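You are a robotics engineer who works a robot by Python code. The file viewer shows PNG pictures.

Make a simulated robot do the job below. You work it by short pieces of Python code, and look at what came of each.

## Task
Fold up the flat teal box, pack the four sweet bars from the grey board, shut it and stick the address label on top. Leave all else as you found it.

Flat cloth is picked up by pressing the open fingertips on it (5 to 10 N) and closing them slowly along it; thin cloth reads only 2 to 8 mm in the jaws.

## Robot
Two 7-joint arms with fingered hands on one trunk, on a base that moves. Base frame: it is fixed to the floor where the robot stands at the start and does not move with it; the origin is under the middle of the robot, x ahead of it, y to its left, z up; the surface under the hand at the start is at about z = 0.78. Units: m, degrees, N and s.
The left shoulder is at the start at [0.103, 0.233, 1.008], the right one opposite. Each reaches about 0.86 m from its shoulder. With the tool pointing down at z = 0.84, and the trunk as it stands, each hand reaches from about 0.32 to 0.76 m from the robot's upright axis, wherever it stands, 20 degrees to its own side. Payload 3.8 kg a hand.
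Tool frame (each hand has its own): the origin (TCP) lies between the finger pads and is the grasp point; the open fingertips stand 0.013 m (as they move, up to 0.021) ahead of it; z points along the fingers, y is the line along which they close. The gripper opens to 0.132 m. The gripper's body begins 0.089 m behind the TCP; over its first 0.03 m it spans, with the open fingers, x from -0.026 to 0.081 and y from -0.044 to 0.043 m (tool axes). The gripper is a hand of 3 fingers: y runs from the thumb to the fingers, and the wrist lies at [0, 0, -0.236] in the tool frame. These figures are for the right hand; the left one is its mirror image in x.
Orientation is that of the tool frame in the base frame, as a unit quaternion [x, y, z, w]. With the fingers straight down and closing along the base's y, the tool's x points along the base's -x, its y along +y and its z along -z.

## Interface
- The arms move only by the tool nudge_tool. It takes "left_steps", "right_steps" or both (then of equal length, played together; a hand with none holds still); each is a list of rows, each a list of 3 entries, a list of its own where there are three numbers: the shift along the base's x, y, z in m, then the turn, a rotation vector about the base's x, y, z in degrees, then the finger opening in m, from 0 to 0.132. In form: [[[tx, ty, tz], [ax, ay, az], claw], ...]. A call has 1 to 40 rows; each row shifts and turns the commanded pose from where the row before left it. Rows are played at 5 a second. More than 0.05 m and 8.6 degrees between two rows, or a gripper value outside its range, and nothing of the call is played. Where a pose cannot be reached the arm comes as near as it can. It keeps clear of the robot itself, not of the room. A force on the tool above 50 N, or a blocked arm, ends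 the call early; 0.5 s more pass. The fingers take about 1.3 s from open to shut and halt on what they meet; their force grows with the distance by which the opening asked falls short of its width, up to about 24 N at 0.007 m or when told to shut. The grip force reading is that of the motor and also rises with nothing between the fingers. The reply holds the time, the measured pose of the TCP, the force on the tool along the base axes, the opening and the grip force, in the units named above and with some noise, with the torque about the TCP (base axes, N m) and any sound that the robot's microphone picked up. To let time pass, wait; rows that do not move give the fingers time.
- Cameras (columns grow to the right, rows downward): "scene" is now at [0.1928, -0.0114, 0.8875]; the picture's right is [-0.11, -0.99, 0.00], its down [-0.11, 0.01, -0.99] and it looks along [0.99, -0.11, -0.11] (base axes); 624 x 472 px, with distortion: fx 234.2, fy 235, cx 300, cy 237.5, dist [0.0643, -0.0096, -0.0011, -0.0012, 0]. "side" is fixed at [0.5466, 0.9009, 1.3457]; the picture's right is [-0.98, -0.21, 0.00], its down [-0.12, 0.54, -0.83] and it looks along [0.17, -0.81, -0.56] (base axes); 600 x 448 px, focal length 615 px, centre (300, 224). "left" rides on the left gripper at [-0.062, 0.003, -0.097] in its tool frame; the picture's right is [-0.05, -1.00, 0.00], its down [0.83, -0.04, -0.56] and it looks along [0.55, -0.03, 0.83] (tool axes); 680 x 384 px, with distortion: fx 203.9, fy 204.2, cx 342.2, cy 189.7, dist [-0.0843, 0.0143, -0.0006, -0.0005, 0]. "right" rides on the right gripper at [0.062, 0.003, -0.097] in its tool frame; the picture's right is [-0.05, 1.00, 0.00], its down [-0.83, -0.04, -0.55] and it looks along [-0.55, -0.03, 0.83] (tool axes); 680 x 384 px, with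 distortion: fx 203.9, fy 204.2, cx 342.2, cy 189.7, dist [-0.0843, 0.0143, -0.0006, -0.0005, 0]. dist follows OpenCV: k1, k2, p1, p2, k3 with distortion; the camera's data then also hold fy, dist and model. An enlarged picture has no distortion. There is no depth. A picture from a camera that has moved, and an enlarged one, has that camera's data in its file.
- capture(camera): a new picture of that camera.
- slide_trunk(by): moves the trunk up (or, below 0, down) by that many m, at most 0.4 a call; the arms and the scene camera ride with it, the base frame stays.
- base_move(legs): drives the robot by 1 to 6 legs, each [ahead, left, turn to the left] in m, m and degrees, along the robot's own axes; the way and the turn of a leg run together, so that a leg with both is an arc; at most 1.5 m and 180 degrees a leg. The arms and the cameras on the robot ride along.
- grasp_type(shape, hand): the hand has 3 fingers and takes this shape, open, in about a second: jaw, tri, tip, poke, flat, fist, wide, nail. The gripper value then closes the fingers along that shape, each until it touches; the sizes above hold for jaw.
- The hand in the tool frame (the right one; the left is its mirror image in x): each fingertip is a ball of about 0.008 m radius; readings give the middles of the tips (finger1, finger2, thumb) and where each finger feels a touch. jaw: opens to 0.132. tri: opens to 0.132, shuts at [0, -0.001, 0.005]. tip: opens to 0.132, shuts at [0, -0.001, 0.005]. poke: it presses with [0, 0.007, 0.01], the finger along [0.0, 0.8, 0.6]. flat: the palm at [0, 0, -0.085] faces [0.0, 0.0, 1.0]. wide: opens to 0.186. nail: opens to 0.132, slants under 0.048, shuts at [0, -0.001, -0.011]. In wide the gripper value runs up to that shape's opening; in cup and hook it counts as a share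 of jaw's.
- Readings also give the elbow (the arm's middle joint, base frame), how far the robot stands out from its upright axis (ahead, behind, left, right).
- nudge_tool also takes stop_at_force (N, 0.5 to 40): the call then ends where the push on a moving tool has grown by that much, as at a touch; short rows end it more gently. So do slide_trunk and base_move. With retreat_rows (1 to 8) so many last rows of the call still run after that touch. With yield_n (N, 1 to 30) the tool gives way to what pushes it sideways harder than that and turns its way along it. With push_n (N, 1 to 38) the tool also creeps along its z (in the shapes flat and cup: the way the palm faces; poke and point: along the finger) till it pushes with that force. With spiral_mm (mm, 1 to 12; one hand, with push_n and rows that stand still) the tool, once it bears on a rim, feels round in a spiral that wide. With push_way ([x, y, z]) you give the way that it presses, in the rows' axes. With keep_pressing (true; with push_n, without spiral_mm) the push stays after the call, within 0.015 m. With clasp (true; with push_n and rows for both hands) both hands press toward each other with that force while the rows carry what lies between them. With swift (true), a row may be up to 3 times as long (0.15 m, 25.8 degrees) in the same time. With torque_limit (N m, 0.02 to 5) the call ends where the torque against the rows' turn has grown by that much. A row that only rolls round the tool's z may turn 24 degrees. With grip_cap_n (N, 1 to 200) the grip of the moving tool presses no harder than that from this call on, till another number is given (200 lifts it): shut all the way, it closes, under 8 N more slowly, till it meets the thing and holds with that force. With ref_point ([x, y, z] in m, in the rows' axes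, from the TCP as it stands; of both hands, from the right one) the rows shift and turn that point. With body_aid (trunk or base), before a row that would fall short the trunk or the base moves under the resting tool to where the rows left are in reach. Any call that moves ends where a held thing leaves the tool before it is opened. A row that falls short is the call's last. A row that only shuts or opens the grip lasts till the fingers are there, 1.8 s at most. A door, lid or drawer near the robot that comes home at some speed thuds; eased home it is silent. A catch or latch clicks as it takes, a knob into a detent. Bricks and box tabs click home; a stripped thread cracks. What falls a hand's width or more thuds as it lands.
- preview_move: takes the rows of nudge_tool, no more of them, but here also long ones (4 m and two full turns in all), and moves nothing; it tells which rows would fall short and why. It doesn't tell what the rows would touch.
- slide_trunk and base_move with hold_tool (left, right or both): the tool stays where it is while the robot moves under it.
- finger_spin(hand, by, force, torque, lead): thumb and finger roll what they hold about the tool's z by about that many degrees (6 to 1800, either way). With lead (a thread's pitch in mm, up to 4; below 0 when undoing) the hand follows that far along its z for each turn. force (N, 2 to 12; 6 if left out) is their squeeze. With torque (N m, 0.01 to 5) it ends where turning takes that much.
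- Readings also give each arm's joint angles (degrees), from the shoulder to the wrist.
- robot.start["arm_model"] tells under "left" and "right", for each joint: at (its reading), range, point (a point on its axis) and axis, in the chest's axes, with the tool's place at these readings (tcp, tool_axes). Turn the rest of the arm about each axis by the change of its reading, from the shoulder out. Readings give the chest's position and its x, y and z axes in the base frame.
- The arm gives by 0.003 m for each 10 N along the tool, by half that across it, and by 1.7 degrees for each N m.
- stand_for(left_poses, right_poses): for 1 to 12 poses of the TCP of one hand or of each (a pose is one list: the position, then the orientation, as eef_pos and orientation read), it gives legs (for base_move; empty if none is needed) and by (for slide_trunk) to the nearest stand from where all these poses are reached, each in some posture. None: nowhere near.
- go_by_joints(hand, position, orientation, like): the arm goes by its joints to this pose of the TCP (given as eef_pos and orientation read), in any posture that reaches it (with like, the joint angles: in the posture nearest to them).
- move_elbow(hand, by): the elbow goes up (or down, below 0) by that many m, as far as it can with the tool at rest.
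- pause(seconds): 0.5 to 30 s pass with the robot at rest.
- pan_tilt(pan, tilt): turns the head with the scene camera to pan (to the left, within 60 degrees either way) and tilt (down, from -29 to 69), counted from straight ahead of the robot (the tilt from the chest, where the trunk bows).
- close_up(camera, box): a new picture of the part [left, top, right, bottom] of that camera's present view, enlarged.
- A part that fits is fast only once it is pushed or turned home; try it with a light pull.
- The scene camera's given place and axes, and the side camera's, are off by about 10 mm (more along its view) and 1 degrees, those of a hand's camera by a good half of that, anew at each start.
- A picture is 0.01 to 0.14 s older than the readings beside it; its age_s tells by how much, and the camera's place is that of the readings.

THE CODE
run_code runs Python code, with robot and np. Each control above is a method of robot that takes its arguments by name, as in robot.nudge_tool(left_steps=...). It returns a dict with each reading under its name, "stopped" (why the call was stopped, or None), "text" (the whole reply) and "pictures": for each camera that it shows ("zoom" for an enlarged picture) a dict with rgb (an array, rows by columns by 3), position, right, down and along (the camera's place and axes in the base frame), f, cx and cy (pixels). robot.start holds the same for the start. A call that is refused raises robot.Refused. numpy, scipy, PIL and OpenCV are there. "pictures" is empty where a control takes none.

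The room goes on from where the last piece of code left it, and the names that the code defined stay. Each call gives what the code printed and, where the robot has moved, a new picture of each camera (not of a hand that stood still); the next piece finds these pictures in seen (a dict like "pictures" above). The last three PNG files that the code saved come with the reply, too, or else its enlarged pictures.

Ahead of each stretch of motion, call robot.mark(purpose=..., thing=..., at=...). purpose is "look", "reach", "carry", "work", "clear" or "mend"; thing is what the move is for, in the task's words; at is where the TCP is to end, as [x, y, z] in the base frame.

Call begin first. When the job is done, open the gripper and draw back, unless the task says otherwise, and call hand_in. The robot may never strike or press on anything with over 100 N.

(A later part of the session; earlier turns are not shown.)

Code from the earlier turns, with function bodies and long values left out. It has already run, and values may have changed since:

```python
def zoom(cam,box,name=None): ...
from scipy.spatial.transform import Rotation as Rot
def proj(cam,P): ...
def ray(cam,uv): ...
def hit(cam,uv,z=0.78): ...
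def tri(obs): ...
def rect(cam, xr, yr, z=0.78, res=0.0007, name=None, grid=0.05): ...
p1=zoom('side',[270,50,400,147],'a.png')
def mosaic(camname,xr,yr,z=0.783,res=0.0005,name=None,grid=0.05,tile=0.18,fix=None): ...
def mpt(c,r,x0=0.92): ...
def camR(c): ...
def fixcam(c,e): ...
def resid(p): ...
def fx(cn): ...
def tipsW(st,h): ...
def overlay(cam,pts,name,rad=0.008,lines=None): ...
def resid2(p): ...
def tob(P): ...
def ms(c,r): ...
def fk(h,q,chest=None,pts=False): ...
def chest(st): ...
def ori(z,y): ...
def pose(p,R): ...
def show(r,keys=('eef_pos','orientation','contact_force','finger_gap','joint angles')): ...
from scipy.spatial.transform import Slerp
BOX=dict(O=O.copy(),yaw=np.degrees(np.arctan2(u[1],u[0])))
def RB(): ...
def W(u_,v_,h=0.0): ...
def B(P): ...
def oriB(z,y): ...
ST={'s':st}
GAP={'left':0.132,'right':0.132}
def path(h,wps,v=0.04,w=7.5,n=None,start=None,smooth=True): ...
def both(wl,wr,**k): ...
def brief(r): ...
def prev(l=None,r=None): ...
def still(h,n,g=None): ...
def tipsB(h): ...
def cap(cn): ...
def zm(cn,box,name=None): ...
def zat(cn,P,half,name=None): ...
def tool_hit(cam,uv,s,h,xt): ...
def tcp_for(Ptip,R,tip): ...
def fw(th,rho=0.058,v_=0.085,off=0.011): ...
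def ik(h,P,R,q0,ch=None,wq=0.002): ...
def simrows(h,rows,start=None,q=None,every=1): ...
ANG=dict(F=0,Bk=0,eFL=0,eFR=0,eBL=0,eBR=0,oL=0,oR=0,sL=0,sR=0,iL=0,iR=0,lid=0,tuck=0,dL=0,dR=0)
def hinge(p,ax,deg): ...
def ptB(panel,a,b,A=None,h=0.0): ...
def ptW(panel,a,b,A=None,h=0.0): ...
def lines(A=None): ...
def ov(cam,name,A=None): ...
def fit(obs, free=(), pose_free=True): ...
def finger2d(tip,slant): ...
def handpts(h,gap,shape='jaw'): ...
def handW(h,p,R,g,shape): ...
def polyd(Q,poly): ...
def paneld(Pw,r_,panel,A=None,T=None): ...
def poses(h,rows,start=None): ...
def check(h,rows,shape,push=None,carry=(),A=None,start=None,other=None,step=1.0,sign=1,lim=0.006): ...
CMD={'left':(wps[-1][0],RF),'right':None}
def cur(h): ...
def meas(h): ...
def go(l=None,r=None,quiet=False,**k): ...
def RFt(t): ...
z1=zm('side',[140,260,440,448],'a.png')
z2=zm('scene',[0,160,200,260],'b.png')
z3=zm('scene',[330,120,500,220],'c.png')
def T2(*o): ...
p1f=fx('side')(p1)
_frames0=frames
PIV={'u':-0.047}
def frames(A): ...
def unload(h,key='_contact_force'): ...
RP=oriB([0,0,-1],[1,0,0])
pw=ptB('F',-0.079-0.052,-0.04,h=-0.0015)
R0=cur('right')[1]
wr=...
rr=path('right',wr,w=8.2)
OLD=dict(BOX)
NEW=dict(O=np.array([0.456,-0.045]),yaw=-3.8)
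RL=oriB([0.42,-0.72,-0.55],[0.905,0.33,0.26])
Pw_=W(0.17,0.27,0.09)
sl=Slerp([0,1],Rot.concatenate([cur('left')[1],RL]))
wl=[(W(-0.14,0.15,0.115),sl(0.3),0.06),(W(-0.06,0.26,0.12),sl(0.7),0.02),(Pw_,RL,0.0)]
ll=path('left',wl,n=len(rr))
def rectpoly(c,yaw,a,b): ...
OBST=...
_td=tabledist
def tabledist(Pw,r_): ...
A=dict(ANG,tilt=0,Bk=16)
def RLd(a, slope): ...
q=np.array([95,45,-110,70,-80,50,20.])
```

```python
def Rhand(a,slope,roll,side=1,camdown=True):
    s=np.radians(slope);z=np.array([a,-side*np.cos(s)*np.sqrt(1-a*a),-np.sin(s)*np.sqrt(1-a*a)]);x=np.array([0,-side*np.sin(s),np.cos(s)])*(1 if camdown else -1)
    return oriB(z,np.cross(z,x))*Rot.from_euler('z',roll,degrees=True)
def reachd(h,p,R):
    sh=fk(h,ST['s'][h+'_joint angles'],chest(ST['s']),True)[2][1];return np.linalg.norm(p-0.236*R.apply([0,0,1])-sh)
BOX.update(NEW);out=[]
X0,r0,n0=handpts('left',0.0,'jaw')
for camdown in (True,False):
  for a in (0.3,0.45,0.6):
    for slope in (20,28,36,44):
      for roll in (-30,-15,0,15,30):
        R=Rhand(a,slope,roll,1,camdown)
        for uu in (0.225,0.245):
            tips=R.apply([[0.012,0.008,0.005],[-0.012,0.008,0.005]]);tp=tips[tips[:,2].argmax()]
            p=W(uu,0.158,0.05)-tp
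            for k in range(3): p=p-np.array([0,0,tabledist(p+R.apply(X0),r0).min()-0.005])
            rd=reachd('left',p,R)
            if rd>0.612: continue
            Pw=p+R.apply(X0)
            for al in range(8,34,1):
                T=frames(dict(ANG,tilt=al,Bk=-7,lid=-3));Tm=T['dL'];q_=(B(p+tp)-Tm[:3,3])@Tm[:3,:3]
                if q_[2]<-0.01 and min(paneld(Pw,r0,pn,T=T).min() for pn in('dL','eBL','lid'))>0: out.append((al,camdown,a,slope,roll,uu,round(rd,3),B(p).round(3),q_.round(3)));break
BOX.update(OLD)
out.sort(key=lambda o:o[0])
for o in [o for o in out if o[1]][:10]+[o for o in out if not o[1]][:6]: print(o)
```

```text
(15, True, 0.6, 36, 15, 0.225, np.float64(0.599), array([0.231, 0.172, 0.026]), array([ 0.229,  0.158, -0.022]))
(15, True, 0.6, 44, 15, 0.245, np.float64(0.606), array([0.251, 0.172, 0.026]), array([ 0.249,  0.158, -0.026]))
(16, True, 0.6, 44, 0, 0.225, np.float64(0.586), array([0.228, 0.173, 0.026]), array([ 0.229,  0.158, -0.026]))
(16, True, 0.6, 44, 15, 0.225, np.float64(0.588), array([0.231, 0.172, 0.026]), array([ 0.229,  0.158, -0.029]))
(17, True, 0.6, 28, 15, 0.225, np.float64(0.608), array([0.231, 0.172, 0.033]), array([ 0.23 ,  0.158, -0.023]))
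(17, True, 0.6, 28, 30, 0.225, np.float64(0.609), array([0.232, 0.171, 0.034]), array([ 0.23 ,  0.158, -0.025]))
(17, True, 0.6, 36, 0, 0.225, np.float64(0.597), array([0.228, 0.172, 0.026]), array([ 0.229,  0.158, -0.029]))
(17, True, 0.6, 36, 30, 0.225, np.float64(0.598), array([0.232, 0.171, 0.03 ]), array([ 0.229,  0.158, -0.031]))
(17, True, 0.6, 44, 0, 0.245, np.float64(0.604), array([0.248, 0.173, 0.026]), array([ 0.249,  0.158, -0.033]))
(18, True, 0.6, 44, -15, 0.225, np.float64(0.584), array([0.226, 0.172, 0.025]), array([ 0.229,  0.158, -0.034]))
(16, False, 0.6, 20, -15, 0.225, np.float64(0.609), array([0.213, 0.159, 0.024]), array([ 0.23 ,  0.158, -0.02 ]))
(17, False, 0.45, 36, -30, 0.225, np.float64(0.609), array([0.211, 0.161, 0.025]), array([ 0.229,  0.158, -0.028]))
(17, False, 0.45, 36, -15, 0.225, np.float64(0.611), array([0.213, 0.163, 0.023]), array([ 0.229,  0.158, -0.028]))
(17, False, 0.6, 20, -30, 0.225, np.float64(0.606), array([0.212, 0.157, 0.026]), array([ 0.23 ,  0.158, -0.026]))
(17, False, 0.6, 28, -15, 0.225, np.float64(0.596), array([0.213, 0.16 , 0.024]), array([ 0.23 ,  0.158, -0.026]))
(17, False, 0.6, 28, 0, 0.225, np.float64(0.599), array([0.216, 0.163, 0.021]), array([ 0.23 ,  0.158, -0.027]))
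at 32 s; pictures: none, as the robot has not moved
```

```python
BOX.update(NEW)
RL=Rhand(0.6,40,15);Pw_=W(0.205,0.215,0.05)
print(RB().inv().apply(RL.apply([0,0,1])),RB().inv().apply(RL.apply([0,1,0])))
BOX.update(OLD)
Rm1=oriB([0.42,-0.12,-0.9],[-0.5,0.8,-0.3]);Rm2=oriB([0.35,-0.35,-0.87],[-0.85,0.25,-0.45])
wl=[(W(-0.135,0.15,0.115),Rm1,0.06),(W(-0.05,0.225,0.115),Rm2,0.02),(Pw_,RL,0.0)]
ll=path('left',wl,w=8.2);rr=path('right',wr,w=8.2,n=len(ll));print(len(ll),len(rr))
check('left',ll,'jaw',lim=0.012);check('right',rr,'jaw');simrows('left',ll,every=2);prev(ll,rr)
```

```text
[ 0.6    -0.6128 -0.5142] [-0.7727 -0.2776 -0.5708]
15 15
1 [-0.13   0.082  0.078] 
2 [-0.133  0.104  0.094] 
3 [-0.135  0.124  0.107] 
4 [-0.135  0.142  0.114] 
5 [-0.134  0.157  0.115] 
6 [-0.124  0.174  0.115] 
7 [-0.108  0.192  0.115] 
8 [-0.088  0.208  0.115] 
9 [-0.067  0.22   0.115] 
10 [-0.047  0.226  0.115] 
11 [-0.028  0.228  0.11 ] 
12 [-0.008  0.23   0.1  ] 
13 [0.012 0.229 0.086] 
14 [0.033 0.225 0.069] 
15 [0.055 0.218 0.05 ] 
1 [ 0.013 -0.043  0.021] 
2 [ 0.009 -0.043  0.037] 
3 [ 0.005 -0.043  0.051] 
4 [-0.001 -0.043  0.064] 
5 [-0.008 -0.043  0.077] 
6 [-0.016 -0.043  0.088] 
7 [-0.025 -0.043  0.098] 
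8 [-0.034 -0.042  0.104] 
9 [-0.042 -0.042  0.105] 
10 [-0.052 -0.041  0.105] 
11 [-0.062 -0.041  0.105] 
12 [-0.072 -0.04   0.104] 
13 [-0.08  -0.04   0.103] 
14 [-0.085 -0.04   0.093] 
15 [-0.088 -0.04   0.055] 
1 [ 107.   44. -117.  121. -146.   52.   37.] 0.0 0.0 [0.34 0.33 1.25] [0.34 0.1  1.05]
3 [ 111.   54. -117.  122. -131.   44.   36.] 0.0 0.0 [0.31 0.37 1.28] [0.36 0.14 1.09]
5 [ 113.   60. -118.  119. -115.   37.   32.] 0.0 0.0 [0.29 0.4  1.29] [0.39 0.18 1.11]
7 [ 111.   64. -119.  109.  -95.   29.   20.] 0.0 0.0 [0.28 0.42 1.29] [0.43 0.23 1.11]
9 [ 108.   63. -118.   95.  -64.   27.    1.] 0.0 0.0 [0.29 0.42 1.27] [0.49 0.27 1.11]
11 [ 102.   61. -116.   85.  -39.   24.  -15.] 0.0 0.0 [0.3  0.42 1.25] [0.52 0.3  1.08]
13 [  92.   57. -112.   75.   -7.   19.  -40.] 0.0 0.0 [0.3  0.41 1.2 ] [0.53 0.32 1.03]
15 [  82.   49. -106.   61.   28.   21.  -67.] 0.0 0.0 [0.31 0.39 1.13] [0.54 0.31 0.95]
15 every row is in reach
left fingertips at the last pose, as now bent (base frame): [[0.65, 0.164, 0.812], [0.643, 0.148, 0.828], [0.696, 0.171, 0.857]]
right fingertips at the last pose, as now bent (base frame): [[0.548, -0.072, 0.827], [0.543, -0.096, 0.828], [0.421, -0.061, 0.83]]
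at 32 s; pictures: scene, side
```

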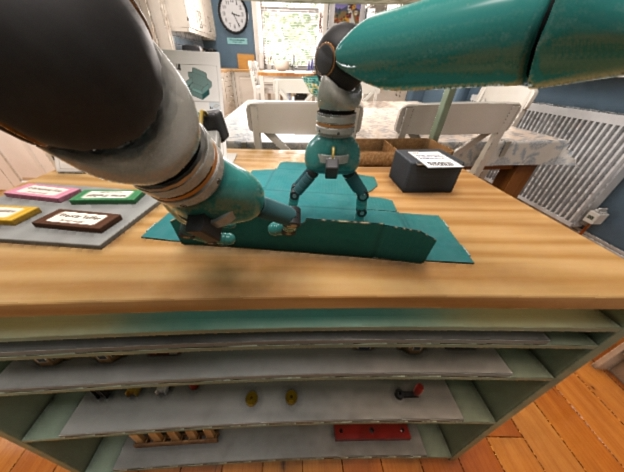

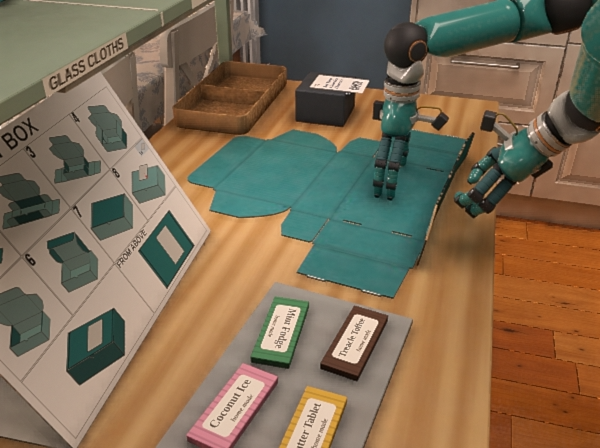

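```python
robot.mark(purpose='reach',thing='flat teal box (front wall, lid flap)',at=list(map(float,wr[-1][0])))
r=robot.grasp_type(shape='jaw',hand='left');ST['s']=r;GAP['left']=0.132
wl=[(W(-0.138,0.15,0.118),Rm1,0.06),(W(-0.05,0.225,0.115),Rm2,0.02),(Pw_,RL,0.0)]
ll=path('left',wl,w=8.2);rr=path('right',wr,w=8.2,n=len(ll))
res=go(ll,rr)
print(res['left_fingertips'],tipsB('right'))
ov(cap('right'),'a.png');zat('side',np.array(res['left_eef_pos']),0.12,'b.png');
```

```text
right off target by [-0.6 -2.5 -4.3]
left B [0.0576 0.2189 0.0501] z [ 0.67 -0.54 -0.52] y [-0.74 -0.36 -0.57] F [0.9, 0.6, 0.0] gap 0.0 gf 23.5 q [ 66.  48. -72.  61. -38.  22. -24.]
right B [-0.0887 -0.0425  0.0504] z [-0.01  0.   -1.  ] y [ 1.    0.   -0.01] F [0.2, 0.3, 0.1] gap 0.0344 gf 0.1 q [ 68.  31. -54.  86.  64. -97.  71.]
t 37.6 stopped None ["left joints allow a turn about the tool's z of: [160.0, -260.0]", "right joints allow a turn about the tool's z of: [110.0, -250.0]"]
[[-0.0115, 0.002, 0.0046], [0.0116, 0.0031, 0.0025], [0.0, -0.0003, 0.0019]] [[-0.064  -0.0299  0.045 ]
 [-0.0627 -0.0542  0.0448]
 [-0.1153 -0.0423  0.0472]]
at 39 s; pictures: scene, right, left, side, a.png, b.png
```

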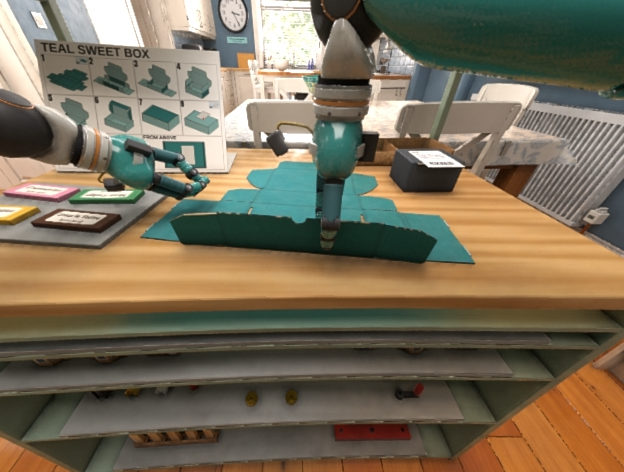

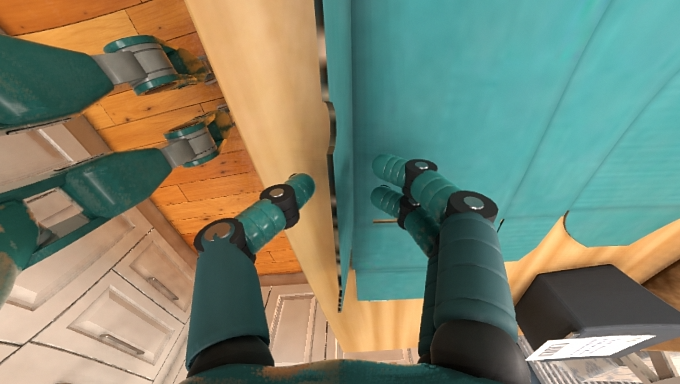

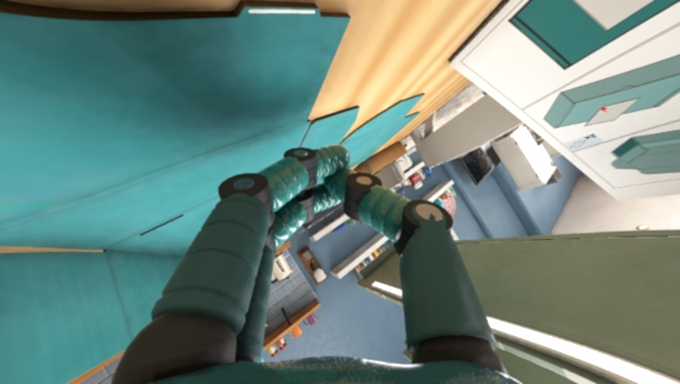

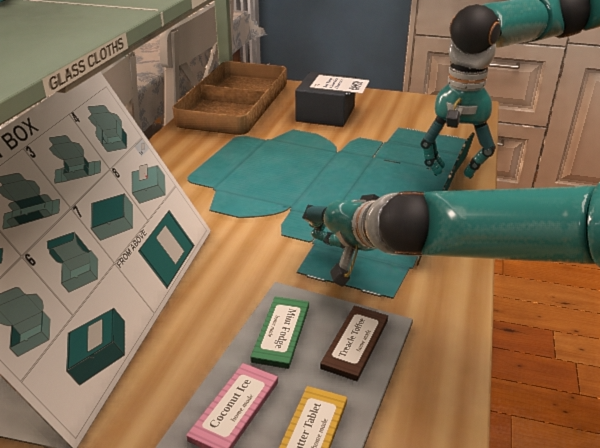

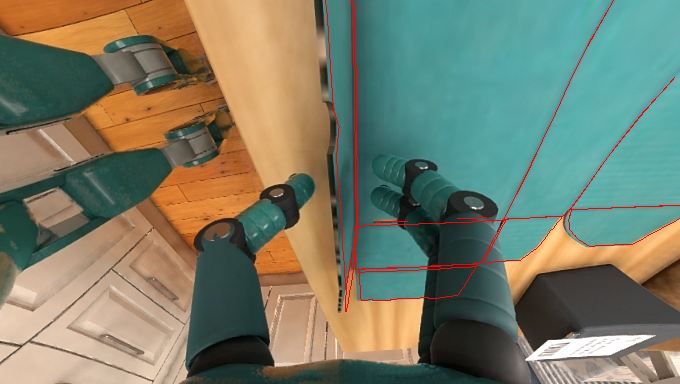

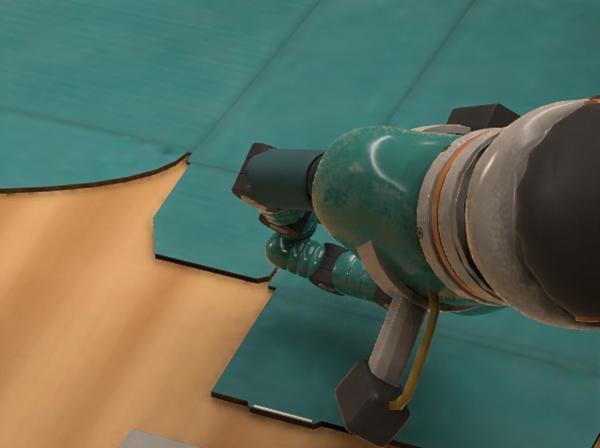

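```python
CMD['right']=None;CMD['left']=None
res=go(r=still('right',1,0.0),grip_cap_n=12)
pB=B(meas('right')[0]);Rrel=RB().inv()*meas('right')[1]
BOX.update(NEW);pt=W(*(pB+np.array([0.004,0,0])));Rt=RB()*Rrel;BOX.update(OLD)
CMD['right']=None
rr=path('right',[(pt,Rt,0.0)],v=0.018)
prev(None,rr)
robot.mark(purpose='carry',thing='flat teal box (to the table edge)',at=list(map(float,pt)))
res=go(r=rr+still('right',1,0.0))
BOX.update(NEW)
zs=zm('side',[260,100,560,324]);ov(zs,'a.png');cr=cap('right');ov(cr,'b.png');sc=zm('scene',[100,140,560,360]);ov(sc,'c.png')
```

```text
left B [0.0577 0.2189 0.05  ] z [ 0.67 -0.54 -0.52] y [-0.74 -0.36 -0.57] F [-0.2, -0.8, 0.6] gap 0.0 gf 24.4 q [ 66.  48. -72.  61. -38.  22. -24.]
right B [-0.0897 -0.0417  0.0511] z [-0.01  0.   -1.  ] y [ 1.    0.   -0.01] F [0.1, -0.1, 0.3] gap 0.0 gf 11.7 q [ 68.  31. -54.  86.  64. -97.  71.]
t 43.2 stopped None ['left_mean force: [0.02, 0.12, 0.0]', 'right_mean force: [0.01, -0.07, 0.11]', 'right_touch: [[0.0121, 0.0008, 0.0062], [-0.0107, 0.0004, 0.006], [0.001, -0.0019, 0.0031]]', "right joints allow a turn about the tool's z of: [110.0, -250.0]"]
7 every row is in reach
right fingertips at the last pose, as now bent (base frame): [[0.376, -0.07, 0.829], [0.374, -0.094, 0.829], [0.359, -0.081, 0.83]]
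left B [0.0578 0.2191 0.0499] z [ 0.67 -0.54 -0.52] y [-0.74 -0.36 -0.57] F [0.5, 0.9, 0.3] gap 0.0 gf 24.2 q [ 67.  48. -72.  61. -38.  22. -24.]
right B [-0.2013 -0.0743  0.0501] z [-0.01 -0.   -1.  ] y [ 0.99  0.12 -0.01] F [-1.2, 0.1, 0.1] gap 0.0 gf 11.7 q [ 63.  39. -58. 114.  66. -99.  84.]
t 45.5 stopped None ['right_touch: [[0.0116, 0.0021, 0.0057], [-0.0112, 0.0011, 0.0051], [-0.0003, -0.002, 0.0034]]', "right joints allow a turn about the tool's z of: [90.0, -260.0]"]
at 47 s; pictures: scene, right, side, a.png, b.png, c.png
```

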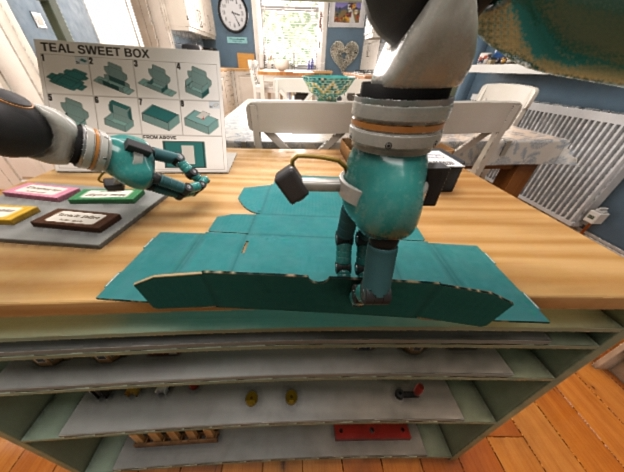

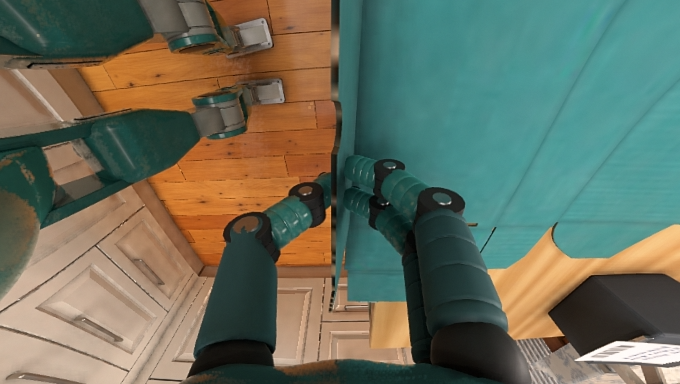

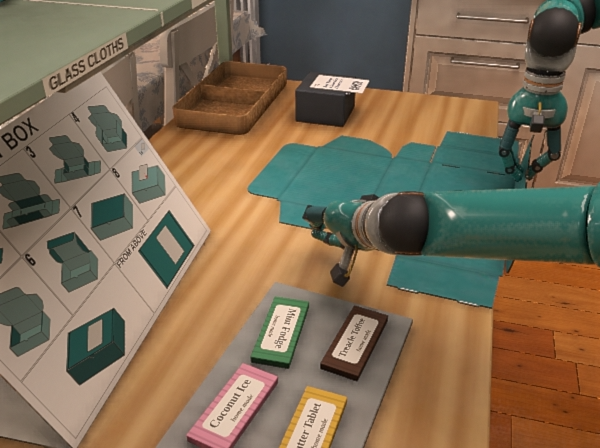

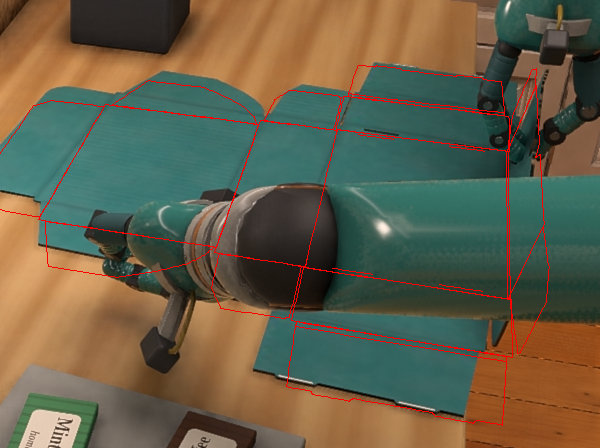

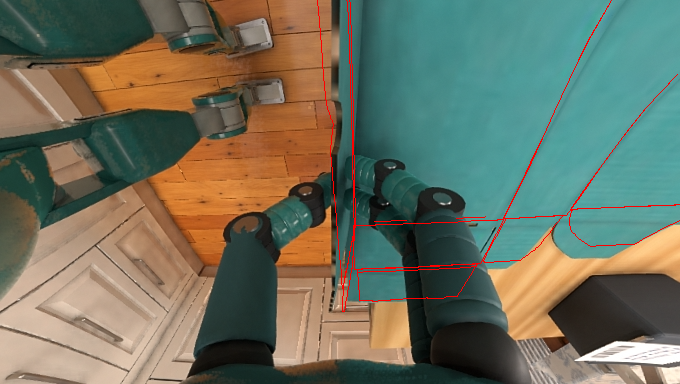

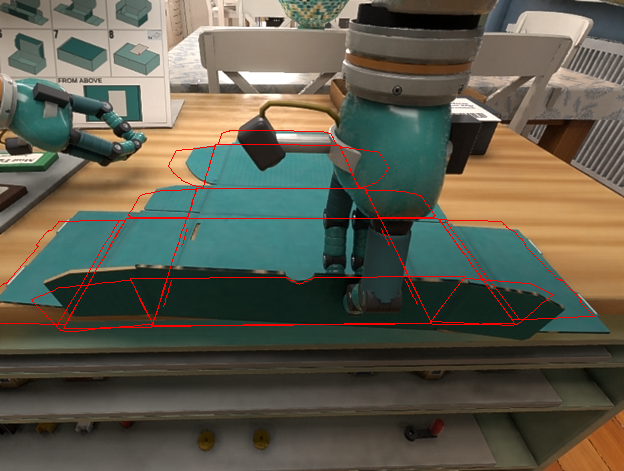

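```python
fit([(zs,(253,368),'iL',.073,.2737),(zs,(463,415),'iL',-.073,.2737),(zs,(374,63),'iR',.073,-.2737),(zs,(166,71),'dR',.278,-.176),(zs,(38,243),'dL',.278,.176),(zs,(381,132),'base',.042,-.1167),(sc,(78,211),'iL',.073,.2737),(sc,(608,332),'iR',-.073,-.2737),(sc,(43,280),'eFL',-.134,.1945),(sc,(563,305),'eFR',-.134,-.1945),(sc,(137,264),'F',-.151,.1205)],free=['F','eFL','eFR'])
print(B(meas('right')[0]))
for a,b in[(-.074,.27),(-.079,0),(-.074,-.27)]:
    P=W(a,b);print(a,b,'overhang',0.408+0.067*(P[1]+0.04)-P[0])
```

```text
O [ 0.4594 -0.0519] yaw -8.23 {'F': 80.7, 'eFL': -5.9, 'eFR': -4.6} res mm [0.8 0.8 1.6 2.5 0.7 1.1 2.  1.1 0.9 0.7 0.7]
[-0.0863 -0.044   0.0501]
-0.074 0.27 overhang 0.0009596339243193586
-0.079 0 overhang 0.02669933058525137
-0.074 -0.27 overhang 0.04244609651752118
at 47 s; pictures: none, as the robot has not moved
```

```python
p,R,g=cur('right')
p1_=p+np.array([-0.003,0.005,0]);R1=Rot.from_euler('z',5.3,degrees=True)*R
rr=path('right',[(p1_,R1,0.0)],n=2)+still('right',1,0.0)
BOX.update(NEW)
def arc(al):
    H=hinge([-0.047,0,-0.003],[0,-1,0],al);q=B(p1_);q2=(H@np.r_[q,1])[:3]
    return (W(*q2),Rot.from_rotvec(RB().apply([0,-1,0])*np.radians(al*0.55))*R1,0.0)
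r2=path('right',[arc(6),arc(12),arc(17)],start=(p1_,R1,0.0),n=5)
prev(None,rr+r2)
robot.mark(purpose='work',thing='flat teal box (tip its lid end up)',at=list(map(float,arc(17)[0])))
res=go(r=rr+r2+still('right',2,0.0))
A=dict(ANG,tilt=16,Bk=-5,lid=-2)
zs=zm('side',[230,80,560,324]);ov(zs,'a.png',A);cl=cap('left');ov(cl,'b.png',A);sc=zm('scene',[90,130,560,360]);ov(sc,'c.png',A)
```

```text
8 every row is in reach
right fingertips at the last pose, as now bent (base frame): [[0.36, -0.063, 0.815], [0.358, -0.087, 0.815], [0.343, -0.076, 0.814]]
left B [0.2073 0.2156 0.0499] z [ 0.6  -0.61 -0.52] y [-0.77 -0.27 -0.57] F [-0.4, 0.4, -0.2] gap 0.0 gf 24.1 q [ 67.  48. -72.  61. -38.  22. -24.]
right B [-0.104  -0.0372  0.0382] z [ 0.16  0.01 -0.99] y [0.98 0.09 0.16] F [-0.6, -1.5, 4.5] gap 0.0 gf 11.7 q [ 61.  39. -64. 123.  53. -98.  87.]
t 51.3 stopped None ['left_mean force: [0.24, 0.14, 0.09]', 'right_mean force: [-0.46, -0.68, 4.3]', 'right_touch: [[0.013, 0.0033, 0.0062], [-0.0116, 0.0005, 0.0074], [-0.0008, -0.0026, 0.0019]]', "right joints allow a turn about the tool's z of: [100.0, -310.0]"]
at 53 s; pictures: scene, right, side, a.png, b.png, c.png
```

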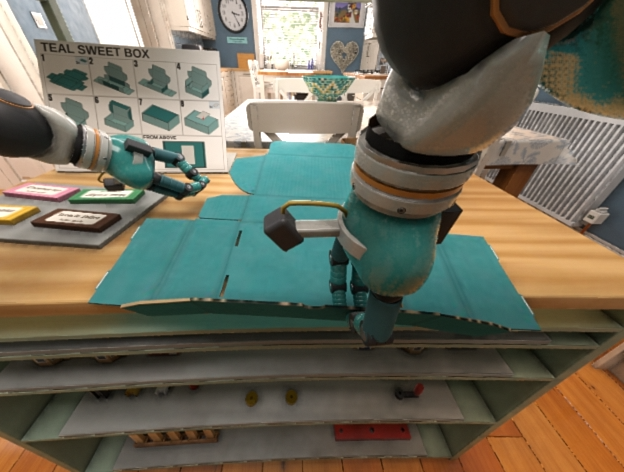

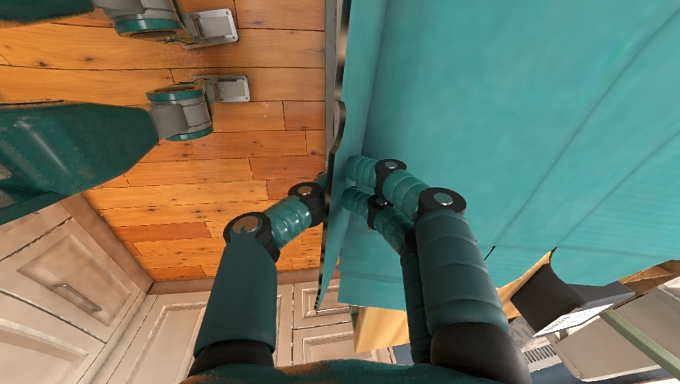

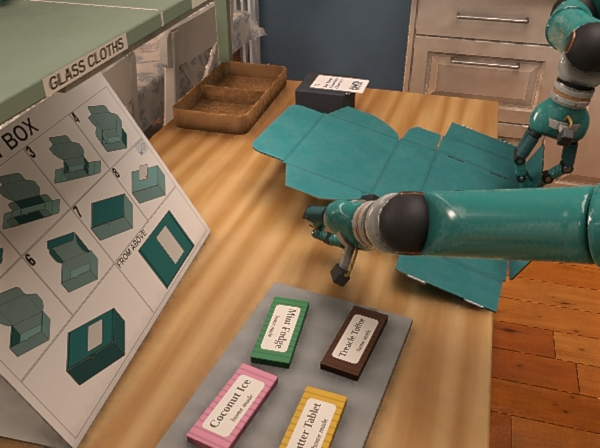

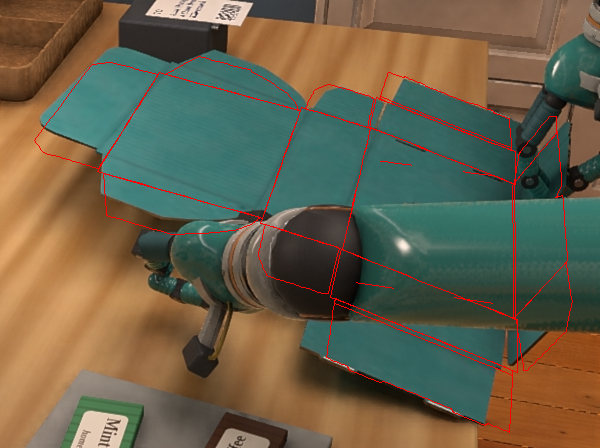

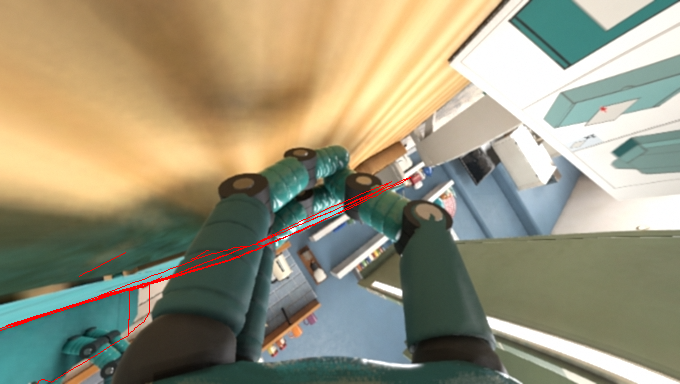

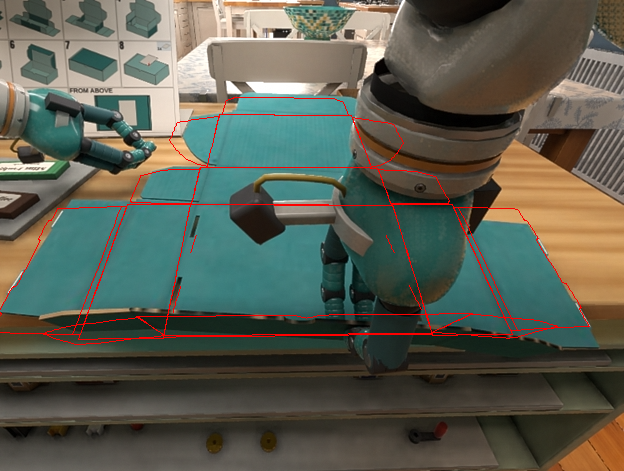

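```python
EDGE0=np.array([0.410,-0.04,0.780]);EDIR=np.array([0.067,1,0])/np.hypot(0.067,1)
def frames(A):
    T=_frames0(A)
    if A.get('tilt',0):
        H=hinge(B(EDGE0),-RB().inv().apply(EDIR),A['tilt']);T={k:H@v_ for k,v_ in T.items()}
    return T
ANG.update(tilt=16,Bk=-4,lid=-2)
fit([(zs,(299,347),'iL',.073,.2737),(zs,(484,422),'iL',-.073,.2737),(zs,(404,78),'iR',.073,-.2737),(zs,(214,50),'dR',.278,-.176),(zs,(100,192),'dL',.278,.176),(sc,(74,199),'iL',.073,.2737),(sc,(598,347),'iR',-.073,-.2737),(sc,(527,223),'iR',.073,-.2737),(sc,(195,226),'base',.042,.1167),(sc,(176,289),'base',-.042,.1167),(sc,(127,307),'F',-.151,.1205),(sc,(191,120),'dL',.278,.176),(sc,(150,169),'eBL',.146,.17)],free=['F','tilt','Bk','lid'])
ov(zs,'a.png');ov(sc,'b.png')
for a,b in[(.2205,.176),(.25,.176),(.278,.176)]: print(ptW('dL',a,b),ptB('dL',a,b))
for a,b in[(-.074,.27),(-.079,0),(-.074,-.27)]:
    P=W(a,b);print(a,b,'overhang',0.408+0.067*(P[1]+0.04)-P[0])
```

```text
O [ 0.4551 -0.0432] yaw -7.71 {'F': 78.0, 'tilt': 14.0, 'Bk': 3.5, 'lid': -8.5} res mm [ 3.7  4.5  2.1  1.8  5.   5.6  1.6  2.1  3.2  3.7  0.3  6.5 25.6]
[0.6884 0.1023 0.8483] [0.2117 0.1754 0.0653]
[0.7173 0.0983 0.8529] [0.2408 0.1754 0.0699]
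[0.7447 0.0946 0.8572] [0.2685 0.1754 0.0742]
-0.074 0.27 overhang 0.008374921879203245
-0.079 0 overhang 0.031650816953490146
-0.074 -0.27 overhang 0.044927176285848136
at 53 s; pictures: a.png, b.png
```

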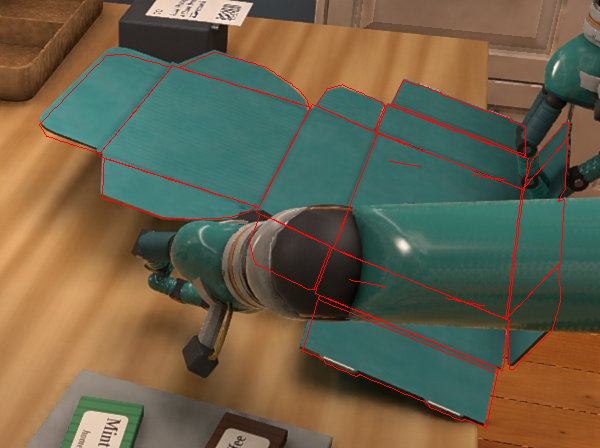

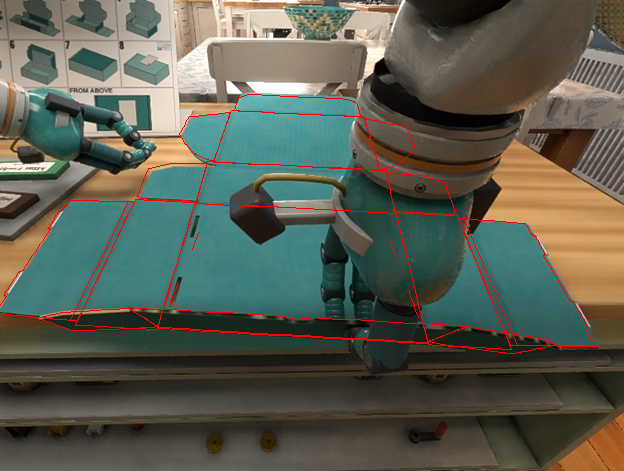

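```python
fit([(zs,(299,347),'iL',.073,.2737),(zs,(484,422),'iL',-.073,.2737),(zs,(404,78),'iR',.073,-.2737),(zs,(214,50),'dR',.278,-.176),(zs,(100,192),'dL',.278,.176),(sc,(74,199),'iL',.073,.2737),(sc,(598,347),'iR',-.073,-.2737),(sc,(527,223),'iR',.073,-.2737),(sc,(195,226),'base',.042,.1167),(sc,(176,289),'base',-.042,.1167),(sc,(127,307),'F',-.151,.1205),(sc,(191,120),'dL',.278,.176),(sc,(150,169),'eBL',.134,.1945)],free=['F','tilt','Bk','lid'])
print(ptB('dL',.2205,.176),ptB('dL',.278,.176))
_hp=handpts
def handpts(h,gap,shape='jaw'):
    X,r_,n=_hp(h,gap,shape);X=X.copy()
    if shape=='jaw' and gap<0.004:
        for i,k in enumerate(n):
            if k[:2] in('f+','f-','th'): X[i,1]-=np.sign(X[i,1])*0.006*np.clip((X[i,2]+0.092)/0.097,0,1)
    for i,k in enumerate(n):
        if k=='cam' and abs(X[i,0])>0.06: X[i,2]=-0.109
    return X,r_,n
RL=Rhand(0.55,38,12)
tipU=[0.0116,0.003,0.003]
pin=tcp_for(W(0.222,0.150,0.042),RL,tipU)
ll=path('left',[(tcp_for(W(0.212,0.19,0.042),RL,tipU),RL,0.0),(pin,RL,0.0)],v=0.02)
print(reachd('left',pin,RL))
check('left',ll,'jaw',push='tilt',carry=('Bk','lid','dL','eBL'),step=0.3,lim=0.01);prev(ll)
FLAT=dict(ANG,tilt=0,Bk=0,lid=0)
for beta in (28,32,36):
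  for u0 in (-0.012,-0.004):
    Rh=oriB([np.sin(np.radians(beta)),0,-np.cos(np.radians(beta))],[0,1,0.043]);ph=W(u0,-0.045,0.016)
    Pw,r_,n=handW('right',ph,Rh,0.11,'jaw');d=paneld(Pw,r_,'F',FLAT)
    mx=[min(t for t in range(90,150) if t==149 or min(paneld(Pw,r_,pn,dict(FLAT,Bk=t,lid=ld)).min() for pn in('Bk','lid','tuck'))<0.002) for ld in (0,10)]
    print(beta,u0,'front',n[d.argmin()],d.min().round(4),'maxBk',mx,paneld(Pw,r_,'base',FLAT).min().round(4),(ph-0.236*Rh.apply([0,0,1])).round(3))
```

```text
O [ 0.456  -0.0459] yaw -8.0 {'F': 76.1, 'tilt': 13.6, 'Bk': 2.8, 'lid': -7.4} res mm [0.7 2.1 1.5 1.7 3.6 1.7 0.8 0.8 0.8 1.2 2.2 5.3 2.3]
[0.2122 0.1754 0.0639] [0.269  0.1754 0.0729]
0.6085094720555823
1 [0.203 0.22  0.042] tilt=14  
2 [0.212 0.208 0.038] tilt=14  
3 [0.217 0.193 0.037] tilt=14  
4 [0.222 0.178 0.037] tilt=14  
5 [0.225 0.161 0.037] tilt=15 thm@dL(0.235,0.183) 
5 every row is in reach
left fingertips at the last pose, as now bent (base frame): [[0.704, 0.086, 0.808], [0.697, 0.071, 0.825], [0.702, 0.08, 0.819]]
28 -0.012 front cam 0.0101 maxBk [124, 116] -0.0025 [ 0.328 -0.073  1.007]
28 -0.004 front cam 0.0035 maxBk [122, 115] -0.0025 [ 0.336 -0.074  1.007]
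32 -0.012 front cam 0.0114 maxBk [127, 119] -0.0028 [ 0.314 -0.071  0.999]
32 -0.004 front cam 0.0036 maxBk [126, 118] -0.0028 [ 0.322 -0.072  0.999]
36 -0.012 front cam 0.0104 maxBk [130, 123] -0.0032 [ 0.301 -0.069  0.99 ]
36 -0.004 front cam 0.0048 maxBk [128, 121] -0.0032 [ 0.308 -0.071  0.99 ]
at 55 s; pictures: scene, side
```

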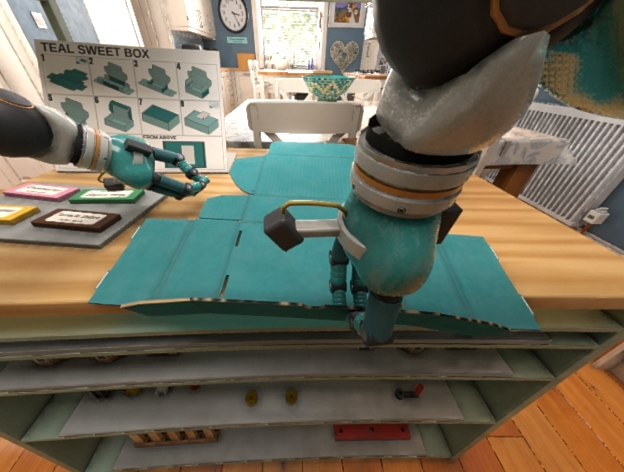

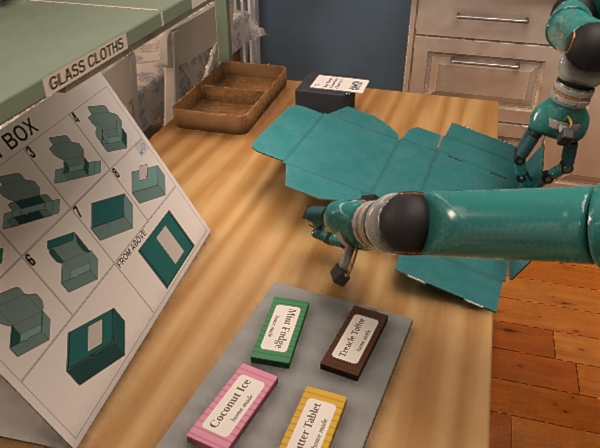

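```python
RL=Rhand(0.55,38,2)
pin=tcp_for(W(0.220,0.143,0.036),RL,tipU)
ll=path('left',[(tcp_for(W(0.212,0.19,0.038),RL,tipU),RL,0.0),(pin,RL,0.0)],v=0.02)
print(reachd('left',pin,RL))
A=check('left',ll,'jaw',push='tilt',carry=('Bk','lid','dL','eBL'),step=0.3,lim=0.01)
beta=33;Rh=oriB([np.sin(np.radians(beta)),0,-np.cos(np.radians(beta))],[0,1,0.043]);ph=W(-0.013,-0.045,0.019)
p,R,g=cur('right');pb=B(p);sl=Slerp([0,1],Rot.concatenate([R,Rh]))
wr=[(W(pb[0]-0.004,pb[1],0.085),sl(0.12),0.035),(W(-0.075,-0.043,0.095),sl(0.45),0.06),(W(-0.042,-0.045,0.066),sl(0.85),0.10),(W(-0.018,-0.045,0.030),Rh,0.11)]
rr=path('right',wr,w=8.2,start=(p,R,0.03))
check('right',rr,'jaw',A=A,start=(p,R,0.03));prev(None,rr)
```

```text
0.6070299890258081
1 [0.203 0.219 0.039] tilt=14  
2 [0.212 0.206 0.033] tilt=14  
3 [0.215 0.19  0.031] tilt=14  
4 [0.218 0.172 0.03 ] tilt=14  
5 [0.221 0.154 0.03 ] tilt=14 f+m@dL(0.184,0.156) 
1 [-0.104 -0.043  0.079] 
2 [-0.102 -0.043  0.089] 
3 [-0.095 -0.043  0.092] 
4 [-0.084 -0.043  0.094] 
5 [-0.075 -0.043  0.095] 
6 [-0.068 -0.043  0.093] 
7 [-0.061 -0.044  0.088] 
8 [-0.054 -0.044  0.08 ] 
9 [-0.046 -0.045  0.07 ] 
10 [-0.034 -0.045  0.055] 
11 [-0.018 -0.045  0.03 ] base:f+d 4.7 
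11 every row is in reach
right fingertips at the last pose, as now bent (base frame): [[0.426, -0.079, 0.802], [0.446, -0.086, 0.815], [0.433, -0.098, 0.809]]
at 57 s; pictures: scene, side
```

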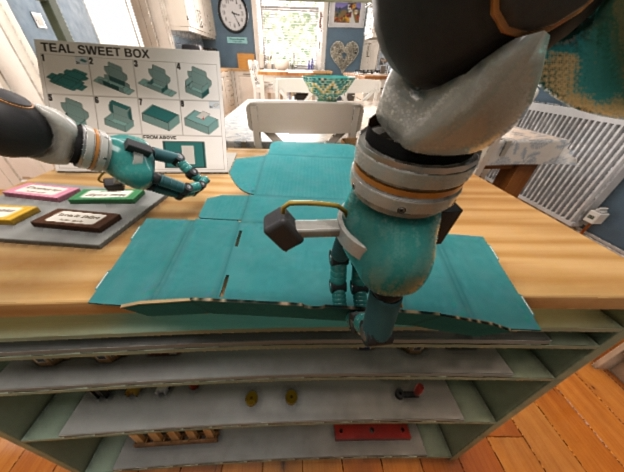

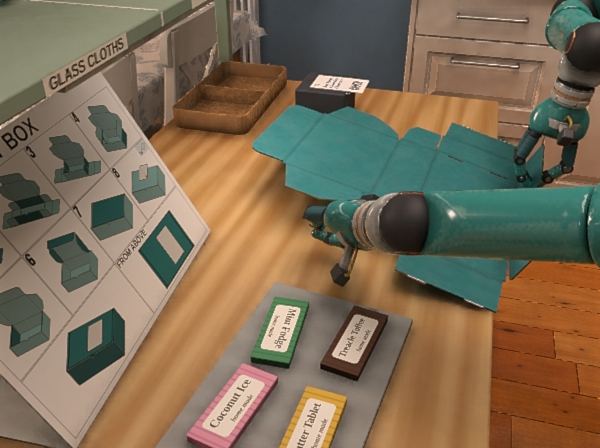

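```python
robot.mark(purpose='reach',thing='flat teal box (under the lid flap)',at=list(map(float,pin)))
res=go(l=ll)
robot.mark(purpose='reach',thing='flat teal box (floor panel)',at=list(map(float,wr[-1][0])))
res=go(r=still('right',1,0.03)+rr[:6])
zs=zm('side',[230,80,560,324]);ov(zs,'a.png');sc=zm('scene',[90,130,560,360]);ov(sc,'b.png')
```

```text
left B [0.2205 0.1538 0.0298] z [ 0.56 -0.66 -0.51] y [-0.83 -0.42 -0.37] F [-0.3, -0.2, 0.6] gap 0.0 gf 24.6 q [ 71.  30. -70.  36. -33.  36. -20.]
right B [-0.1011 -0.0438  0.0382] z [ 0.16  0.02 -0.99] y [0.97 0.16 0.16] F [0.0, -2.1, 4.7] gap 0.0 gf 11.8 q [ 61.  39. -64. 123.  53. -98.  87.]
t 59.4 stopped None ['right_touch: [[0.0116, 0.0033, 0.0065], [-0.0114, -0.0001, 0.0066], [-0.0005, -0.0028, 0.0024]]', "left joints allow a turn about the tool's z of: [160.0, -220.0]"]
left B [0.2206 0.1539 0.0295] z [ 0.55 -0.66 -0.51] y [-0.83 -0.42 -0.37] F [0.0, -0.2, -0.1] gap 0.0 gf 23.4 q [ 71.  31. -70.  37. -33.  35. -20.]
right B [-0.0669 -0.043   0.092 ] z [ 0.37 -0.07 -0.92] y [0.58 0.79 0.17] F [0.8, 0.3, 0.1] gap 0.0683 gf 0.1 q [ 81.  40. -78. 126.  56. -98.  57.]
t 62.8 stopped None ['left_touch: [-, [0.0197, 0.0314, -0.0349], -]', "right joints allow a turn about the tool's z of: [130.0, -270.0]"]
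at 64 s; pictures: scene, right, left, side, a.png, b.png
```

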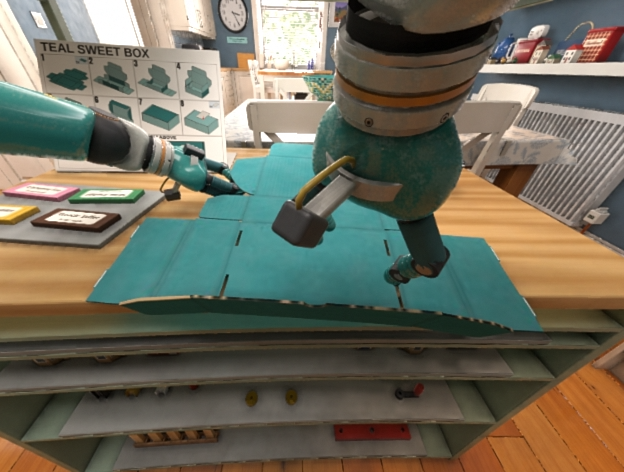

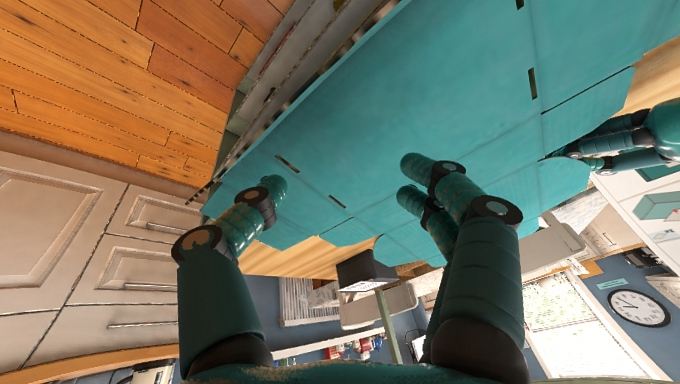

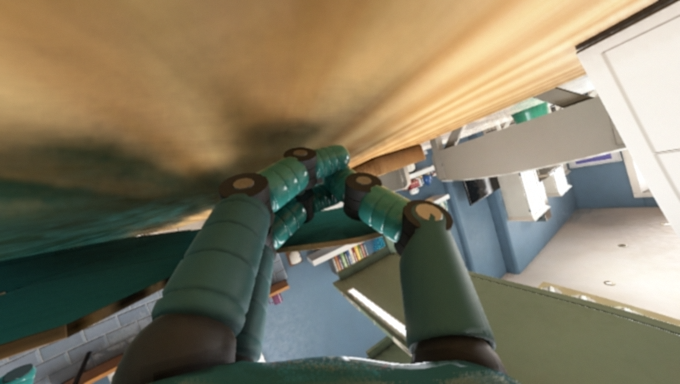

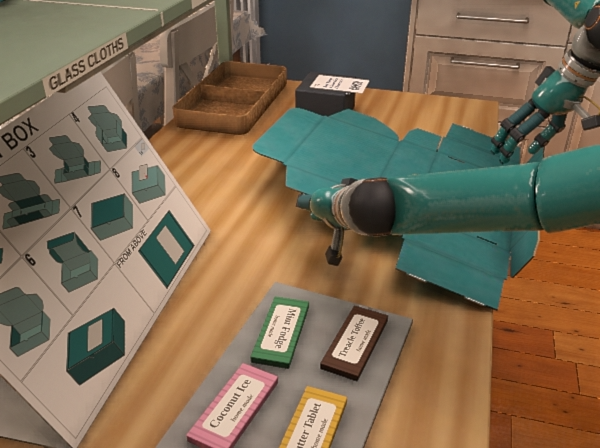

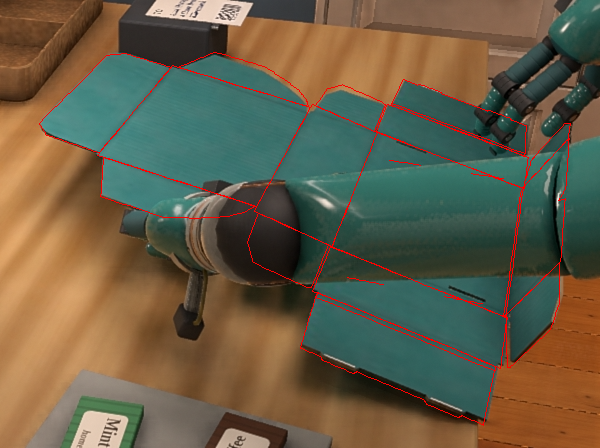

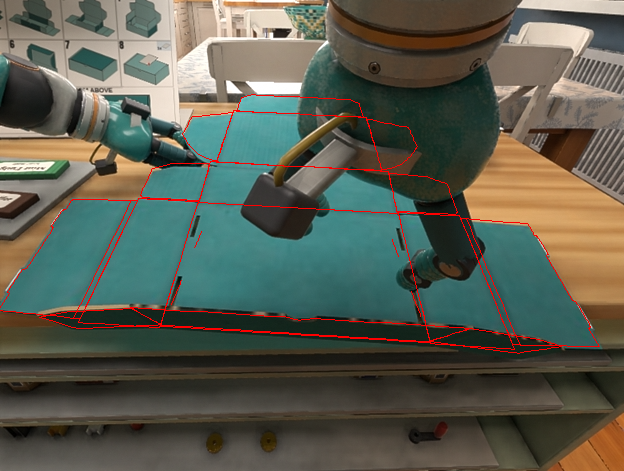

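```python
BOX['O']=BOX['O']+np.array([-0.002,0])
rr=path('right',wr[2:],w=8.2)
res=go(r=rr,quiet=True)
robot.mark(purpose='work',thing='flat teal box (hold the floor panel down)',at=list(map(float,ph)))
res=go(r=[[[0.001,0,-0.005],[0,0,0],0.11]]*2+still('right',4),push_n=28,push_way=[0,0,-1],keep_pressing=True)
print(tipsB('right'))
A=dict(ANG,tilt=0,Bk=22,lid=5,dL=10,F=79)
zs=zm('side',[230,80,560,324]);ov(zs,'a.png',A);sc=zm('scene',[90,130,560,360]);ov(sc,'b.png',A)
```

```text
right off target by [ 1.7 -2.2 -3.2]
left B [0.2235 0.1536 0.0293] z [ 0.56 -0.66 -0.51] y [-0.83 -0.42 -0.37] F [-0.3, 0.2, -2.7] gap 0.0 gf 23.7 q [ 71.  30. -70.  36. -33.  35. -20.]
right B [-0.0124 -0.0466  0.0168] z [ 0.55  0.03 -0.83] y [0.02 1.   0.05] F [-2.8, -6.8, 26.4] gap 0.1097 gf 0.0 q [ 81.  41. -96. 119.  32. -81.  28.]
t 69.1 stopped None ['left_mean force: [-0.27, 0.76, -3.76]', 'left_touch: [-, [0.0192, 0.0323, -0.0301], -]', 'right_mean force: [-2.75, -5.85, 23.98]', 'right_still pressing with: 28', 'right_touch: [[0.0165, 0.0674, 0.0134], -, [0.0053, -0.0706, 0.0128]]', "right joints allow a turn about the tool's z of: [230.0, -250.0]"]
[[-0.0178  0.0172  0.0085]
 [ 0.0022  0.0164  0.0213]
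 [-0.0116 -0.1102  0.0104]]
at 70 s; pictures: scene, right, side, a.png, b.png
```

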